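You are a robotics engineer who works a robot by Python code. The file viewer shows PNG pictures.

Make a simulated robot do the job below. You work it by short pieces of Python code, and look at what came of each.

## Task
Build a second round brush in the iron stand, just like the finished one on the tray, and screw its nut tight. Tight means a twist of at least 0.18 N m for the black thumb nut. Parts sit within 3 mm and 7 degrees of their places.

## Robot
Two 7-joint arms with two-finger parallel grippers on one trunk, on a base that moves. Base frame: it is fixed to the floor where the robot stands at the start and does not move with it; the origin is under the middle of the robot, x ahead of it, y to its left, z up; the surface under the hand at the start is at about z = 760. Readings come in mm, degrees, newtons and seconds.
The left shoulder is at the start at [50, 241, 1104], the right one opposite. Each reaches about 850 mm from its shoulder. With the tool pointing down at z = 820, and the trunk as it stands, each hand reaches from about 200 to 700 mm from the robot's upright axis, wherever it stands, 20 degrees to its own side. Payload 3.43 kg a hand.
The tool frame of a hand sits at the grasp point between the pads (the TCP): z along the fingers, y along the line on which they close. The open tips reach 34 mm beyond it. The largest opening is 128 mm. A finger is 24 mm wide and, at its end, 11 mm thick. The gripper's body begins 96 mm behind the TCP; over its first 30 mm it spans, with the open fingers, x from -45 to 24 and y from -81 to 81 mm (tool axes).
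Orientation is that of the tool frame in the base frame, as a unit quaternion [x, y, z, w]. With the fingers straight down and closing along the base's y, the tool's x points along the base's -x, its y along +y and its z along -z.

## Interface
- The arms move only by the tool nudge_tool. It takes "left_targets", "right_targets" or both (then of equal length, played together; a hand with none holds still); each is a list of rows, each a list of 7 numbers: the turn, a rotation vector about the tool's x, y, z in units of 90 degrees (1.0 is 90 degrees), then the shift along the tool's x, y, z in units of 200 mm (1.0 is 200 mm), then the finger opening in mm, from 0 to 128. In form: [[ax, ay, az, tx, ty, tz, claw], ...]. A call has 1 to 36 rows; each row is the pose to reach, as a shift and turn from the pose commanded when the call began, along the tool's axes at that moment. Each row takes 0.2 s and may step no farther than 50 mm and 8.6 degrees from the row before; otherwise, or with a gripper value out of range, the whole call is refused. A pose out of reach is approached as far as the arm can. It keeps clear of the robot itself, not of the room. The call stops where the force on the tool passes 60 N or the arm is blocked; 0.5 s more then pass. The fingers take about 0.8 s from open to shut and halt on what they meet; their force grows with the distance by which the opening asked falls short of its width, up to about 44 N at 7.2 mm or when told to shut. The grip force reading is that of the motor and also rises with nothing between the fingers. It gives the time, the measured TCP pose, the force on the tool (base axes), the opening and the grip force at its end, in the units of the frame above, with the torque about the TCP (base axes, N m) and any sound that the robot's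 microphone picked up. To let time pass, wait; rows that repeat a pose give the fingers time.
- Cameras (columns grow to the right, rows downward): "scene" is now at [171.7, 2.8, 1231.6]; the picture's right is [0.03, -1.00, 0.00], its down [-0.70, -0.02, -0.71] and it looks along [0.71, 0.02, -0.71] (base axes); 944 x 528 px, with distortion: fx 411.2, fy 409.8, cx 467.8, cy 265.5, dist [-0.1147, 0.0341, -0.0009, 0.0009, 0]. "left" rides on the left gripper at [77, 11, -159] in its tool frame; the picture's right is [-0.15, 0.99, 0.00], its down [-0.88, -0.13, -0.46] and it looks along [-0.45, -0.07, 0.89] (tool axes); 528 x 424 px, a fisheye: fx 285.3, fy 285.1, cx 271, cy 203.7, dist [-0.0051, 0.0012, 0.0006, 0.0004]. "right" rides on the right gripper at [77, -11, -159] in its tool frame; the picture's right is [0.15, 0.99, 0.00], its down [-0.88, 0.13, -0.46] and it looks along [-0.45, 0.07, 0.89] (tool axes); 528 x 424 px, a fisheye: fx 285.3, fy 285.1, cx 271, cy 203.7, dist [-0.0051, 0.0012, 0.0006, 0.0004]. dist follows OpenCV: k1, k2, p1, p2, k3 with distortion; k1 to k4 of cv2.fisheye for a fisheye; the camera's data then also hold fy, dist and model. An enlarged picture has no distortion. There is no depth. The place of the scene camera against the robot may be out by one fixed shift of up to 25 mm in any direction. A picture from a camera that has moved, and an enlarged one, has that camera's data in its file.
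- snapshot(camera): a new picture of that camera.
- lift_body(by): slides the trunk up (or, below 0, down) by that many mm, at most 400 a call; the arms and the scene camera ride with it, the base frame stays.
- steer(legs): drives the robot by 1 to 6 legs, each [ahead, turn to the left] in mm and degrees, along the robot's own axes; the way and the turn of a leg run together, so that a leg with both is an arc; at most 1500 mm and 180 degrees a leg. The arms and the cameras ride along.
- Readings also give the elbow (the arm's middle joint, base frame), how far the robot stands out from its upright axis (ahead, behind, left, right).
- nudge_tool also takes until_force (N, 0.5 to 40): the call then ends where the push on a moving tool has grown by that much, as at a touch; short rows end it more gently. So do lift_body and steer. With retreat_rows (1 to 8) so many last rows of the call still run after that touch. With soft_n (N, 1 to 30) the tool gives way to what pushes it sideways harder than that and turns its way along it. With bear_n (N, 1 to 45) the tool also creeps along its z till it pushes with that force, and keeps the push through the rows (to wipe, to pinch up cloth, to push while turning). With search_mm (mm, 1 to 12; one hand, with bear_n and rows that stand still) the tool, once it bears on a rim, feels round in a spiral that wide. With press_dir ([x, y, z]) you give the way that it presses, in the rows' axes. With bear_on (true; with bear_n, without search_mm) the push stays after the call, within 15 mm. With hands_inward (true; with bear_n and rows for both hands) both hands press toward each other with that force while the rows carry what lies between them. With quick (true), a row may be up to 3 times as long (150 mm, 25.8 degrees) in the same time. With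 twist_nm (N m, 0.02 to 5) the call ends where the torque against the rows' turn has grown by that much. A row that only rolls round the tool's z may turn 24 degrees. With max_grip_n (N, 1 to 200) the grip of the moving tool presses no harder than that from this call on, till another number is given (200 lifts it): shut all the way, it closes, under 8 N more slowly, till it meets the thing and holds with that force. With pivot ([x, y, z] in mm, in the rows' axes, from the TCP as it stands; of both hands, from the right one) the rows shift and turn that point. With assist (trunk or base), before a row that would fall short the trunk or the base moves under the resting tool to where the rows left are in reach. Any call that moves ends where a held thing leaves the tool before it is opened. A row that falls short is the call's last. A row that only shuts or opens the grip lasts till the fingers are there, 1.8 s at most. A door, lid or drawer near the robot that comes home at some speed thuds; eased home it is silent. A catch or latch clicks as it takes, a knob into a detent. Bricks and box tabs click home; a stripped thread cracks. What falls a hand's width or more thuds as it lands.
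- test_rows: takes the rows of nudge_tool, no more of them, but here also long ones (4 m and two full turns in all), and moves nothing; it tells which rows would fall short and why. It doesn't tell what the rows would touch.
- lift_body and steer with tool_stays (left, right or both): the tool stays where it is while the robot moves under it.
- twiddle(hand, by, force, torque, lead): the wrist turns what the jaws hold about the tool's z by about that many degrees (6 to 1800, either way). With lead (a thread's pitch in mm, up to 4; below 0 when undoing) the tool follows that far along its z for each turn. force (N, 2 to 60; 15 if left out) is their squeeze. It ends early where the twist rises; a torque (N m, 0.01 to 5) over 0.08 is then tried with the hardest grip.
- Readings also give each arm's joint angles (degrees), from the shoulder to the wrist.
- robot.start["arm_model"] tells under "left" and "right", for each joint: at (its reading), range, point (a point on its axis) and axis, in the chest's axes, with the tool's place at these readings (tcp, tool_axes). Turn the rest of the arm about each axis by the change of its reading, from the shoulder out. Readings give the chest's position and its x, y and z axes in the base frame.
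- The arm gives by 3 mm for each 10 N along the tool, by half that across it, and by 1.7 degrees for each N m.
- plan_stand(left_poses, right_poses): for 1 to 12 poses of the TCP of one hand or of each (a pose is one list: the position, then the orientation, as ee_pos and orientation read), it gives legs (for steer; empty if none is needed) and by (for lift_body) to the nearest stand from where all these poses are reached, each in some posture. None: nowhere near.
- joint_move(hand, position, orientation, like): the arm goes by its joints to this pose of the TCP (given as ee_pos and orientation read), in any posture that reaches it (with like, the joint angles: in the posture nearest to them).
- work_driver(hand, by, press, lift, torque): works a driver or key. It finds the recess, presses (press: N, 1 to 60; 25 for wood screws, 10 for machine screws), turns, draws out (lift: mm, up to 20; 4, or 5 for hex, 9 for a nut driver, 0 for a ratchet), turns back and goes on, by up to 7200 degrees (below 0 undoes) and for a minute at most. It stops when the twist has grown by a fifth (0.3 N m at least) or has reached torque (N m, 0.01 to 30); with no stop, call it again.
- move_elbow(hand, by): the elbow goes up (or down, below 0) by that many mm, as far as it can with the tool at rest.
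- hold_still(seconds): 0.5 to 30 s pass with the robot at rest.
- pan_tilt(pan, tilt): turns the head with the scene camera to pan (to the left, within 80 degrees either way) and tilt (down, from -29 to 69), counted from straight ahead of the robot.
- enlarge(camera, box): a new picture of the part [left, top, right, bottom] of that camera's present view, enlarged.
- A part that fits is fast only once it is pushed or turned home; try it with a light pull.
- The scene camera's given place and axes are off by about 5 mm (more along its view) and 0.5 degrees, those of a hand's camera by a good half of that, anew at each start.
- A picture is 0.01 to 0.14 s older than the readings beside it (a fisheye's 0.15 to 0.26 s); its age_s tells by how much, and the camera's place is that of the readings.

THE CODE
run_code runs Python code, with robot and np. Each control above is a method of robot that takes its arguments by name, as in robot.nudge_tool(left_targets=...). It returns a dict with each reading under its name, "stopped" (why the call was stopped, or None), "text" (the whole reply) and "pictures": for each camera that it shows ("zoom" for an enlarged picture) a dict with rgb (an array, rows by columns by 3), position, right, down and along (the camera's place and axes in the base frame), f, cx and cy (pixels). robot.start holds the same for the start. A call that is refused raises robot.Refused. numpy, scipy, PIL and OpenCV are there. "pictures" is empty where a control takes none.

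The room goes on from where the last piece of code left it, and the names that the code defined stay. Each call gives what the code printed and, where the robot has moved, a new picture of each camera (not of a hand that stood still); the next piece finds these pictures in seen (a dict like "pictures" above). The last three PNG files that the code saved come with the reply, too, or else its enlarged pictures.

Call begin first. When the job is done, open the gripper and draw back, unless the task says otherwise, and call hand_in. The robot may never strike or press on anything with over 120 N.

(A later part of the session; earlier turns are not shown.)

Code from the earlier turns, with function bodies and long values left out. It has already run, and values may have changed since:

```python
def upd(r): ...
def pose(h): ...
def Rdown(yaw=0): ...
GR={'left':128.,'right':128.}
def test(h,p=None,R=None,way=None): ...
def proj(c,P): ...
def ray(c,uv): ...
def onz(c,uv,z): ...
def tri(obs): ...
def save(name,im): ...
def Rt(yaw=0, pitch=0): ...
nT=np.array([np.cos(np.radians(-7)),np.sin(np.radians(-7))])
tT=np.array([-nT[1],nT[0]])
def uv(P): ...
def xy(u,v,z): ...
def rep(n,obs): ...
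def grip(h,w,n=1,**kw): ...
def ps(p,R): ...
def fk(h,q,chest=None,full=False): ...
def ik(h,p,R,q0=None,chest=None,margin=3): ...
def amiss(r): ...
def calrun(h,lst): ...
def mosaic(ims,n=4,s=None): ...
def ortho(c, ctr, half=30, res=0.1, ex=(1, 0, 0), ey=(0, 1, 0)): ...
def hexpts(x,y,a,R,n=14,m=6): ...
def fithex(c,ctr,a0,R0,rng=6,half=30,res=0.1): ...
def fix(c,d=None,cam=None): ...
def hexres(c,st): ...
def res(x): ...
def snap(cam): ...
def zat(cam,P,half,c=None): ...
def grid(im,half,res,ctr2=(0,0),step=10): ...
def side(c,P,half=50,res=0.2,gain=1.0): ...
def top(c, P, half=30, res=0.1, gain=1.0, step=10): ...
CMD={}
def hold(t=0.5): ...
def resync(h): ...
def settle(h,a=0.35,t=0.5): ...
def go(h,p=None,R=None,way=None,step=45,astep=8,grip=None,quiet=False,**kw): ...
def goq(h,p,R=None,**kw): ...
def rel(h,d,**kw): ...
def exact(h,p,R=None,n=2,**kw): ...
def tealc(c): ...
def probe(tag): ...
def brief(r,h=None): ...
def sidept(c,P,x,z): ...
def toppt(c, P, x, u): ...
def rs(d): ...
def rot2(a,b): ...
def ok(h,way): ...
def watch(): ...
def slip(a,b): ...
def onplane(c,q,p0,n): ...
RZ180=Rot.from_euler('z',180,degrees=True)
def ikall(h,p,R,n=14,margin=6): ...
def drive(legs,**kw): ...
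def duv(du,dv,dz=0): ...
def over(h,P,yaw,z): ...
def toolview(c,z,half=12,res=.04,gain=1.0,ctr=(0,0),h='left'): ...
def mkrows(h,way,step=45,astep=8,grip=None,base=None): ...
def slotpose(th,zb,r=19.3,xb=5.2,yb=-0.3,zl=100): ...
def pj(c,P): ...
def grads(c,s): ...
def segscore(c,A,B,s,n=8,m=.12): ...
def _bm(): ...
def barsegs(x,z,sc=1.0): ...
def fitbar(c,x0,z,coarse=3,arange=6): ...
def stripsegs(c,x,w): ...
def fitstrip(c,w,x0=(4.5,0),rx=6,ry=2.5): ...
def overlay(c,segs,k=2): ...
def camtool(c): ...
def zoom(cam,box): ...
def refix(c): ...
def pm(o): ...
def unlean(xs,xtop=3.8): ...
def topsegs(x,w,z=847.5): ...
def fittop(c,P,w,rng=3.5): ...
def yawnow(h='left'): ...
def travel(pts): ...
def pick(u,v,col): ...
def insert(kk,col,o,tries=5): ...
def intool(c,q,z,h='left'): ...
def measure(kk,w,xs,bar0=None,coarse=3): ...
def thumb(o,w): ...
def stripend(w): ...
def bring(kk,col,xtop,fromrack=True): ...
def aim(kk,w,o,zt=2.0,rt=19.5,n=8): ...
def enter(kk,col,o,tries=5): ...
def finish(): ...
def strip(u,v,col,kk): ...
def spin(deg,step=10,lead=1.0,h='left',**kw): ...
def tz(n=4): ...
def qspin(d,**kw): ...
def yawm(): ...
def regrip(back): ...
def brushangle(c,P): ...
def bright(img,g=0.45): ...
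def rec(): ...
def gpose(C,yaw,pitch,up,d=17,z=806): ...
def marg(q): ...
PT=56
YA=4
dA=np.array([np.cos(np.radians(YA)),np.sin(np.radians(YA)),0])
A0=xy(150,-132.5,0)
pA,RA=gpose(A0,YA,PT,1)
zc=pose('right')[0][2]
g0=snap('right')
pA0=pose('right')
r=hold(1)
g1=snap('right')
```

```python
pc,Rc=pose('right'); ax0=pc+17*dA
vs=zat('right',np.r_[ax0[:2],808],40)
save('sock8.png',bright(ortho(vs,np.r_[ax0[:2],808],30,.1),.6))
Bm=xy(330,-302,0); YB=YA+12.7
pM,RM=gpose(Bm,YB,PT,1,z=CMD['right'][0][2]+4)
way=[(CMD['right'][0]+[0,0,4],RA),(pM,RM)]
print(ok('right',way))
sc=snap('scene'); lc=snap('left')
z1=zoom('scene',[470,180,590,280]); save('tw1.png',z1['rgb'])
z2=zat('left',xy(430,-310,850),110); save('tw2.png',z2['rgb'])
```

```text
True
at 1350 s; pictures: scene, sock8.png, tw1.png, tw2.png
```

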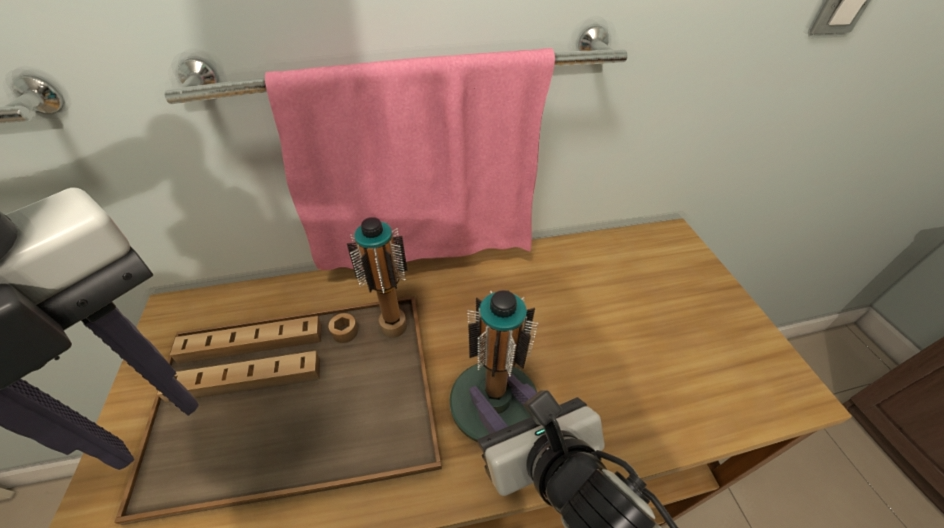

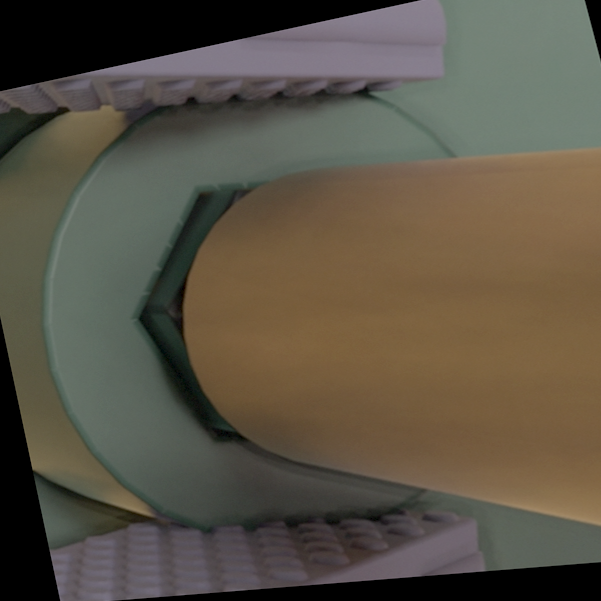

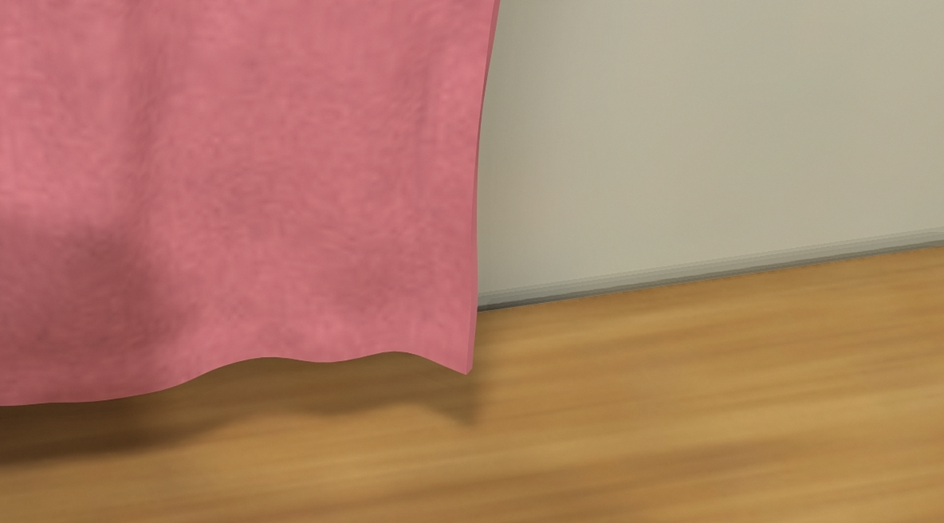

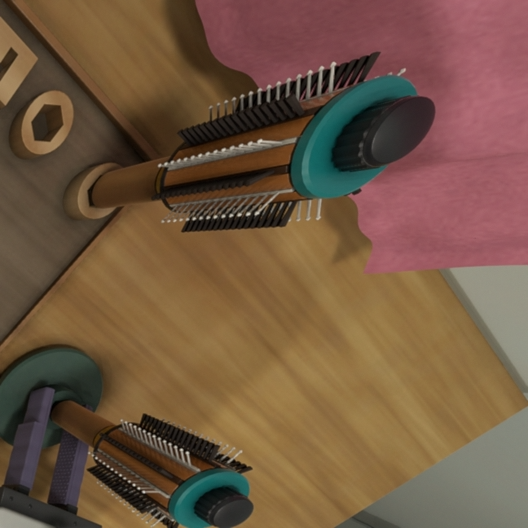

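```python
try: print(uv(tri([(z1,(468,374)),(z2,(366,273))])[0] if isinstance(tri([(z1,(468,374)),(z2,(366,273))]),tuple) else tri([(z1,(468,374)),(z2,(366,273))])))
except Exception as e: print('err',e)
r=go('right',way=way,step=8,astep=1,until_force=10); r=hold(1); print(r['right_mean force'],r['right_ft_torque'],r['right_width'],r['right_joint angles'])
```

```text
[ 412.81 -267.18  807.68]
right uvz [ 313.4 -310.2  823.7] yaw -163.3 z [0.789, 0.234, -0.568] F [-0.2, 0.2, -17.1] T [-0.1, 0.31, 0.04] w 43.0 g 44.2 |  
[-0.11, -0.06, -17.17] [-0.1, 0.32, -0.02] 43.0 [64.9, 41.1, -101.3, 72.9, 50.7, -3.3, -151.8]
at 1362 s; pictures: scene, right
```

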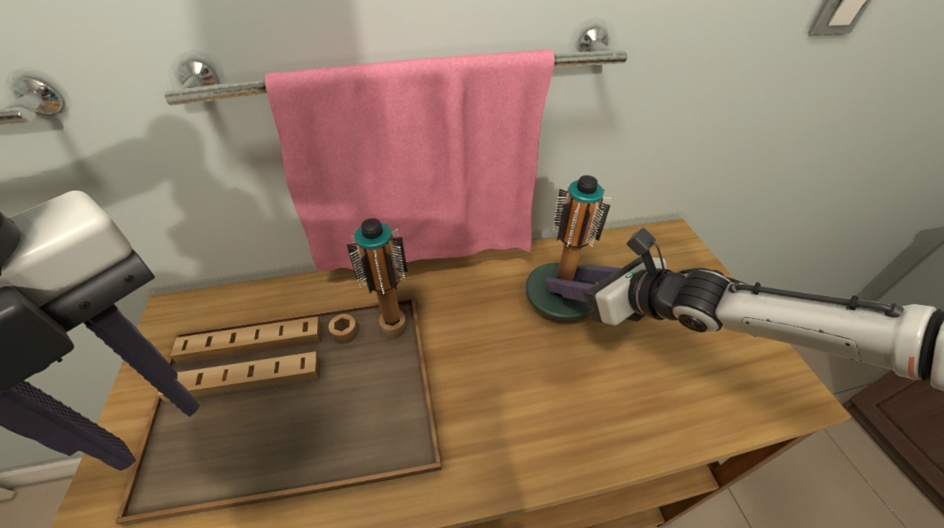

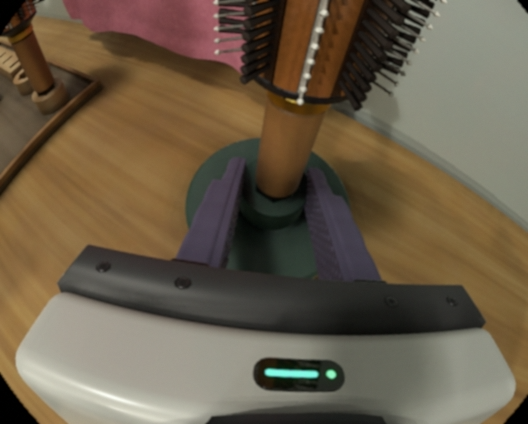

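```python
Bf=xy(378,-305,0)
pF,RF=gpose(Bf,YB,PT,1,z=CMD['right'][0][2])
if ok('right',[(pF,RF),(pF-[0,0,25],RF)]):
    r=go('right',pF,RF,step=4,until_force=5); r=hold(1); print(r['right_mean force'])
    save('near_towel.png',zat('scene',xy(385,-300,900),150)['rgb'])
    r=rel('right',[0,0,-20],step=1,until_force=12); r=hold(1); print(r['right_mean force'],r['right_ft_torque'],pose('right')[0])
```

```text
right uvz [ 362.2 -312.5  824.2] yaw -163.4 z [0.79, 0.233, -0.567] F [0.9, -1.2, -16.9] T [-0.08, 0.24, -0.01] w 43.0 g 44.2 |  
[0.0, -0.03, -16.94]
right uvz [ 360.3 -313.6  809.2] yaw -163.4 z [0.79, 0.235, -0.566] F [3.2, 0.5, -10.0] T [-0.17, 0.3, 0.01] w 43.0 g 44.0 | stopped in row 20 (right hand): the force on the tool changed by as much as was asked 
[1.8, 0.49, -10.01] [-0.23, 0.28, 0.06] [ 697.5 -401.6  809.2]
at 1372 s; pictures: scene, right, near_towel.png
```

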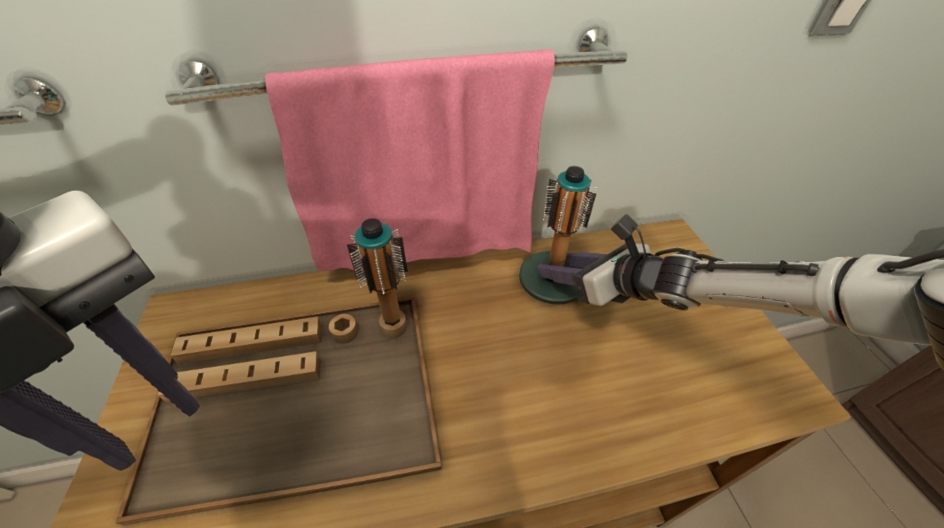

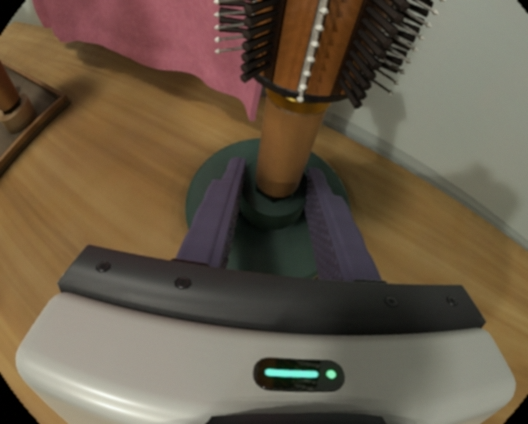

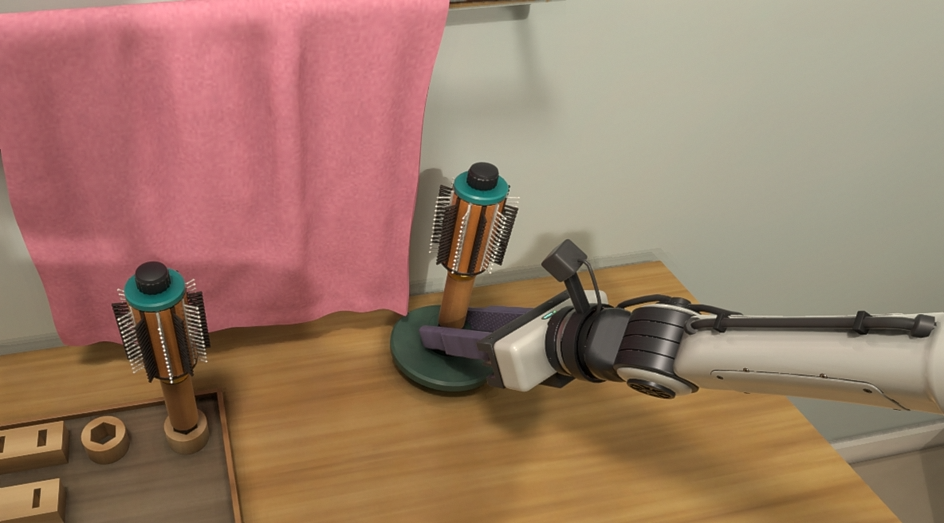

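```python
for i in range(6):
    f=hold(1)['right_mean force']; print(f,pose('right')[0])
    if f[2]>-1.5: break
    rel('right',[0,0,max(-2.0,f[2]*0.22)],step=.5,quiet=True)
grip('right',52,n=2); grip('right',70,n=2); print(hold(1)['right_mean force'])
```

```text
[0.46, 0.9, -10.98] [ 697.2 -401.9  809.2]
[-1.97, -0.51, -8.24] [ 697.3 -402.   809.2]
[-1.72, -0.17, -4.44] [ 697.2 -402.1  809.1]
[-1.57, -2.1, 0.86] [ 697.3 -401.7  809.4]
right uvz [ 359.8 -313.8  805.8] yaw -163.3 z [0.792, 0.235, -0.563] F [0.15, -0.36, -0.59] T [0.0, -0.01, -0.04] w 51.8 g 0.1 |  
right uvz [ 359.5 -314.1  805.5] yaw -163.4 z [0.792, 0.236, -0.563] F [0.12, -0.02, 0.12] T [0.01, 0.0, -0.01] w 69.9 g 0.1 |  
[-0.07, -0.03, 0.13]
at 1383 s; pictures: scene, right
```

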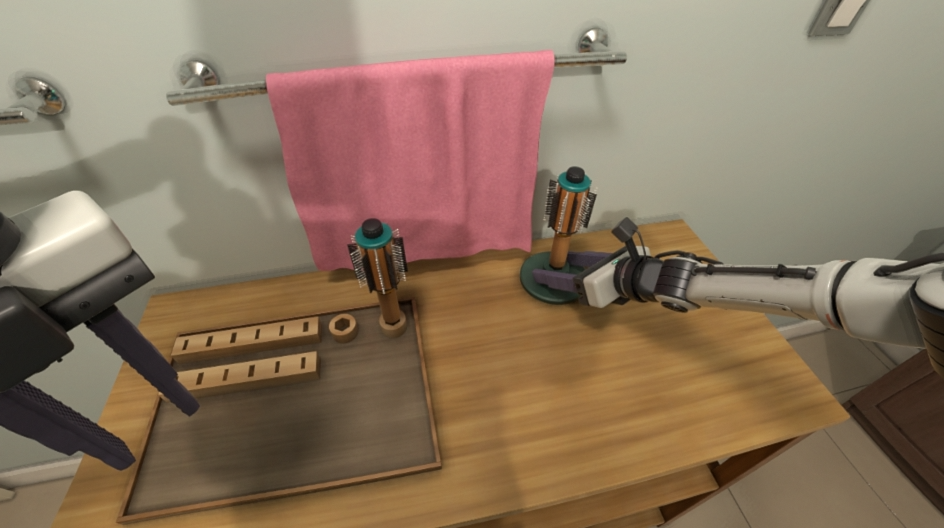

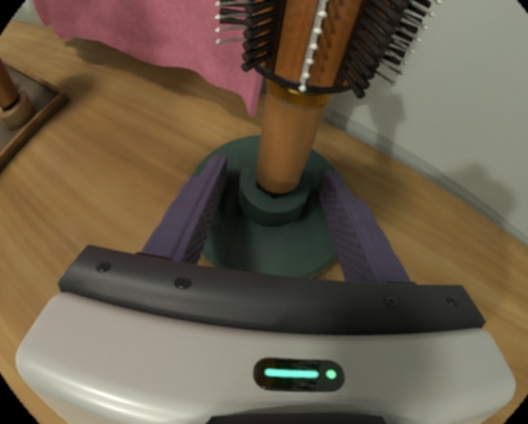

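```python
dB=np.array([np.cos(np.radians(YB)),np.sin(np.radians(YB)),0])
p1=CMD['right'][0]-dB*12+[0,0,12]; p2=CMD['right'][0]-dB*90+[0,0,45]
pO=xy(200,-290,900); RO=Rt(5,85)*RZ180
way=[(p1,RF),(p2,RF)]
if ok('right',way): go('right',way=way,step=10,until_force=5)
GR['right']=128
way=[(pO,RO)]
if ok('right',way): go('right',way=way,step=25,astep=5,grip=128)
hold(1)
cB_=zat('right',xy(376,-306,890),135); save('final_side.png',side(cB_,xy(376,-306,890),130,.3,1.2))
```

```text
right uvz [ 278.8 -349.5  847.5] yaw -163.5 z [0.798, 0.235, -0.555] F [-0.1, 0.4, 0.5] T [0.0, -0.02, -0.01] w 69.9 g 0.0 |  
right uvz [ 200.5 -290.3  899.1] yaw -175.3 z [0.993, 0.082, -0.085] F [-0.1, 0.1, 0.3] T [0.0, -0.01, 0.01] w 127.5 g 0.0 |
at 1390 s; pictures: scene, right, final_side.png
```

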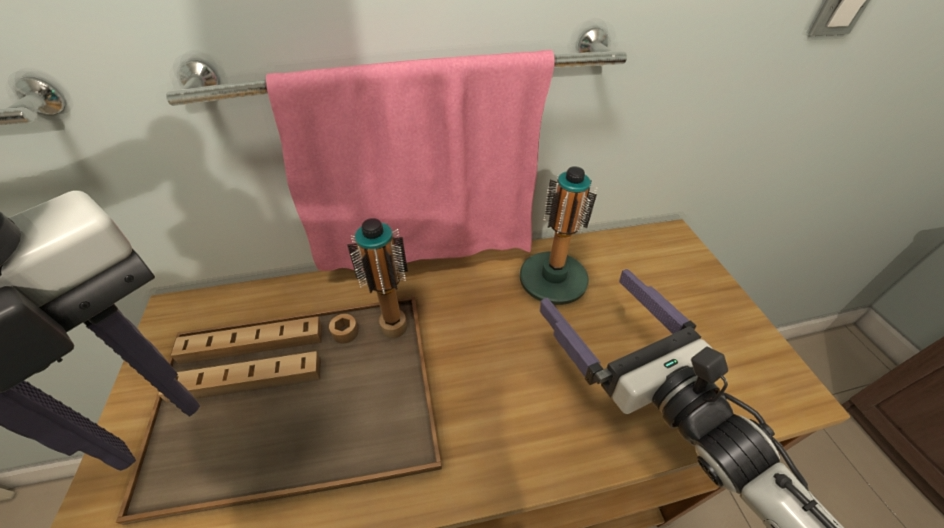

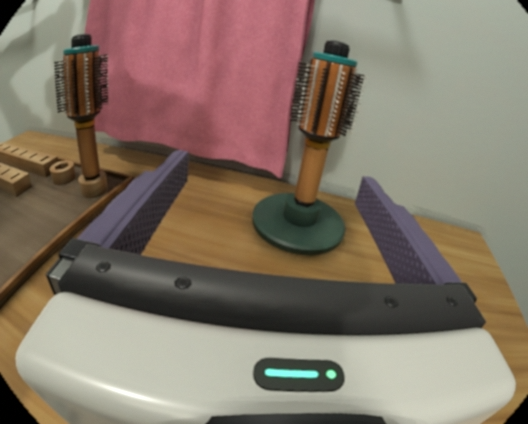

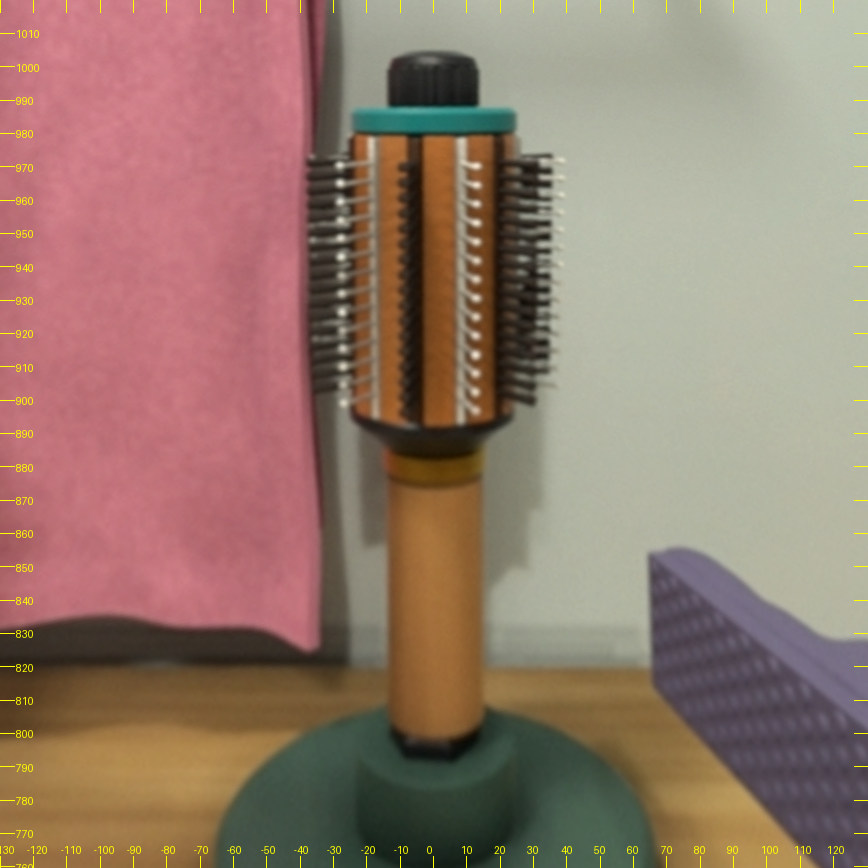

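```python
cM=zat('right',xy(320,0,888),135)
save('final_cmp.png',np.hstack([side(cM,xy(320,0,888),125,.36,1.2)[:,150:-150],side(cB_,xy(376,-306,890.5),125,.36,1.2)[:,150:-150]]))
s0=robot.start['pictures']['scene']; s1_=snap('scene')
print(s0['position'],s1_['position'])
def wallview(c): return ortho(c,xy(428,-80,990),330,1.0,np.r_[-tT,0],(0,0,1))[110:560]
def tabview(c): return ortho(c,xy(230,-20,775),440,1.3,np.r_[-tT,0],np.r_[nT,0])[110:560]
try: s0f=fix(s0)
except Exception as e: print(e); s0f=s0
save('start_now.png',np.vstack([np.hstack([wallview(s0f),wallview(s1_)]),np.hstack([tabview(s0f)[:,:661],tabview(s1_)[:,:661]])]))
vs=zat('scene',xy(376,-306,799),40); save('sock9.png',top(vs,xy(378,-305,799),32,.11,1.8))
```

```text
[ 171.7    2.8 1231.6] [ 261.59  -70.1  1343.66]
'cam'
at 1390 s; pictures: final_cmp.png, start_now.png, sock9.png
```

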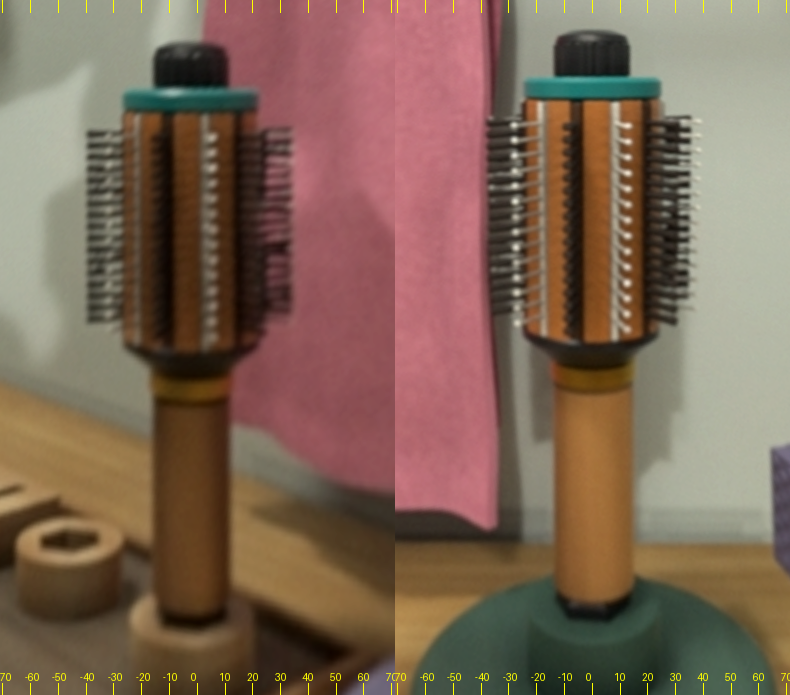

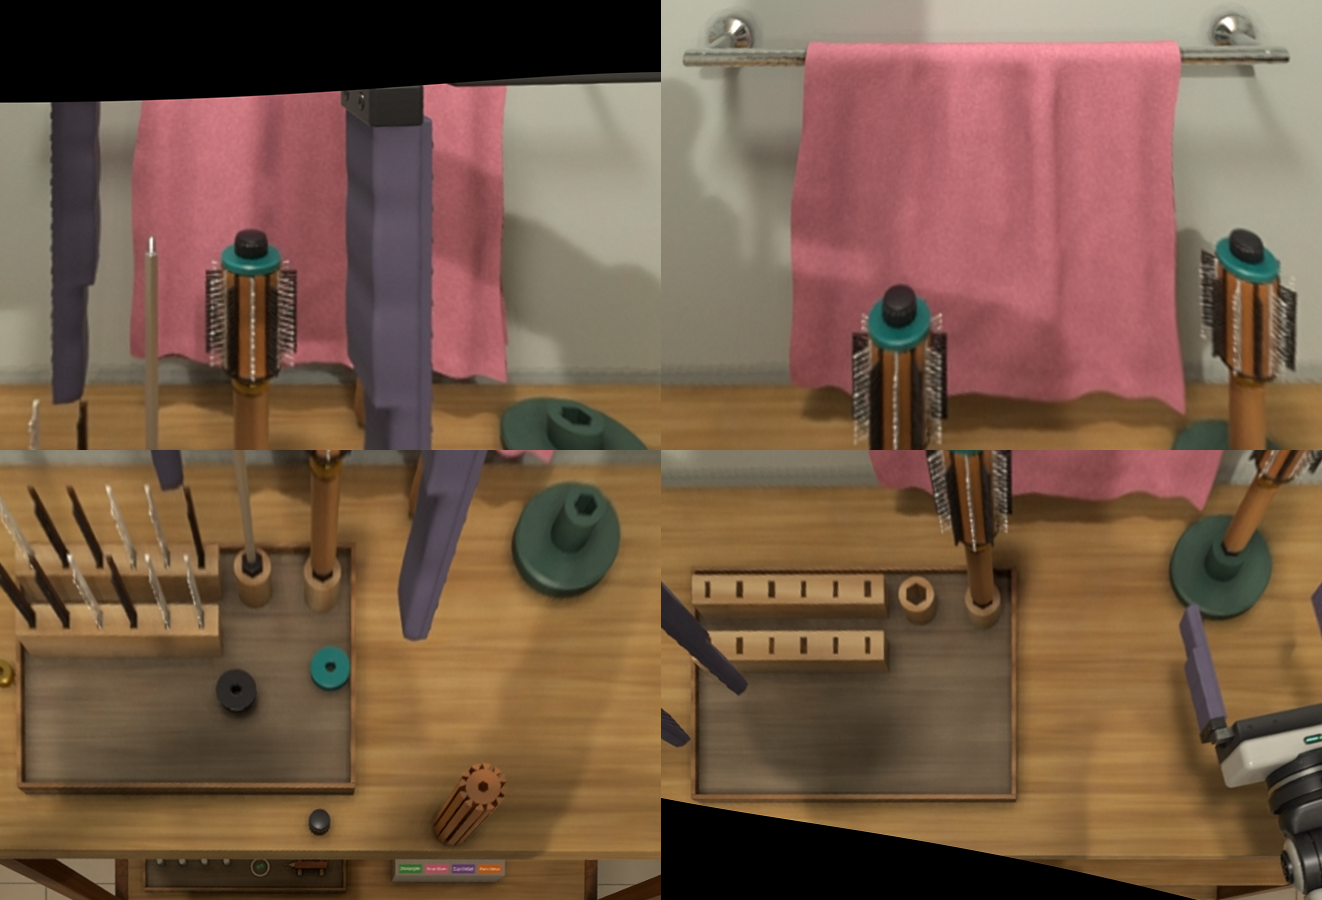

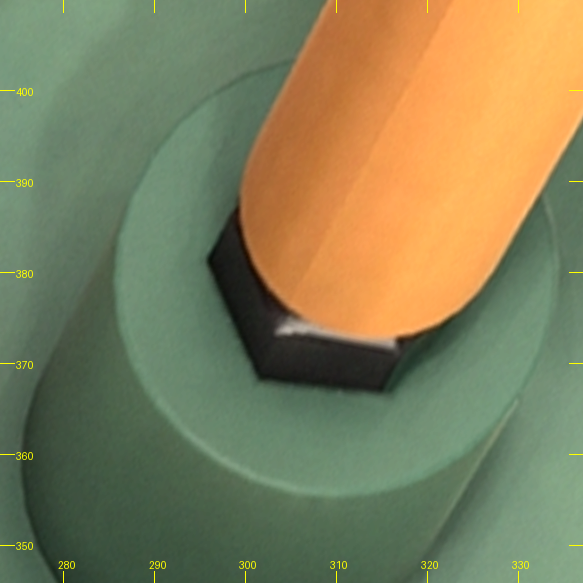

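```python
s0=dict(robot.start['pictures']['scene']); s0['cam']='scene'
try:
    s0f=fix(s0); print(s0f['position'])
    def wallview(c): return ortho(c,xy(420,-80,880),250,.75,np.r_[-tT,0],(0,0,1))[150:520]
    save('towel_cmp.png',np.vstack([wallview(s0f),wallview(s1_)]))
except Exception as e: print('err',e)
pR=xy(60,-380,960); RR_=Rt(20,70)*RZ180
if ok('right',[(pR,RR_)]): go('right',pR,RR_,step=30)
grip('left',128); hold(3)
```

```text
[ 172.14   -0.04 1219.06]
right uvz [  62.5 -378.5  957.9] yaw -159.9 z [0.883, 0.323, -0.341] F [0.3, -0.7, -0.3] T [-0.01, 0.03, 0.01] w 127.5 g 0.0 |  
left uvz [  49.3  170.  1078.2] yaw -145.1 z [0.0, 0.0, -1.0] F [0.02, -0.06, -0.08] T [0.02, 0.02, 0.0] w 128.2 g 0.1 |
at 1397 s; pictures: scene, right, left, towel_cmp.png
```

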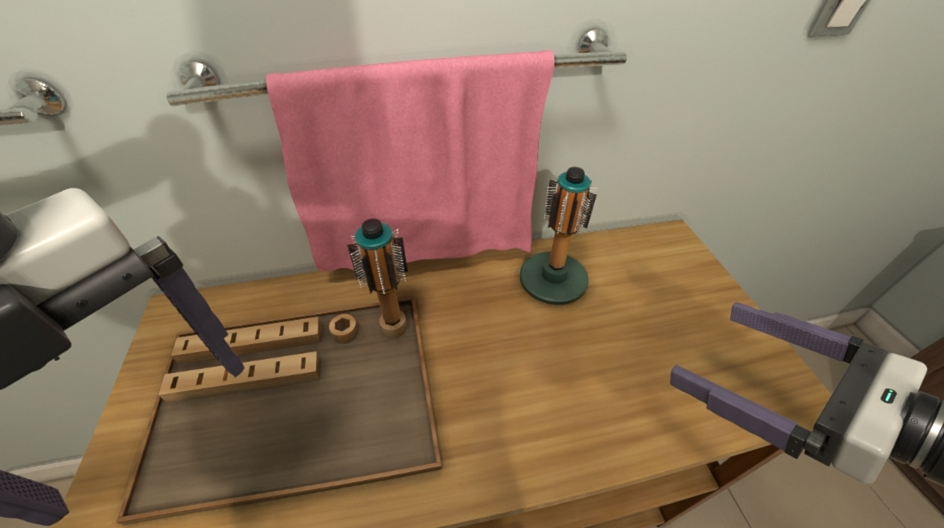

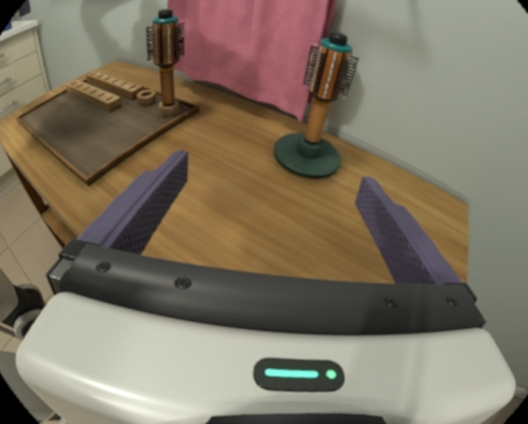

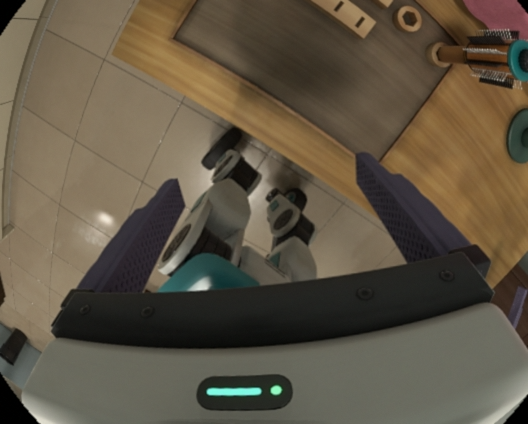

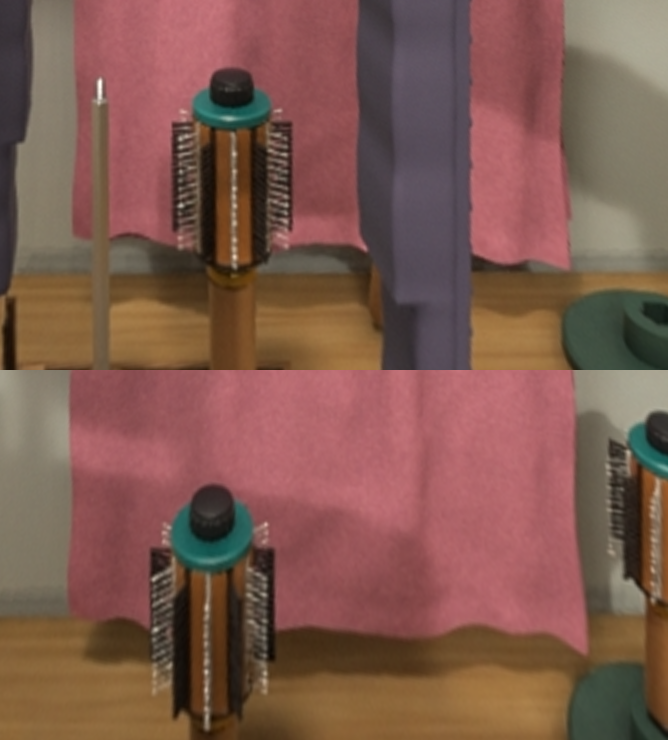

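Request:
hand_in()

```text
Handed in.
```

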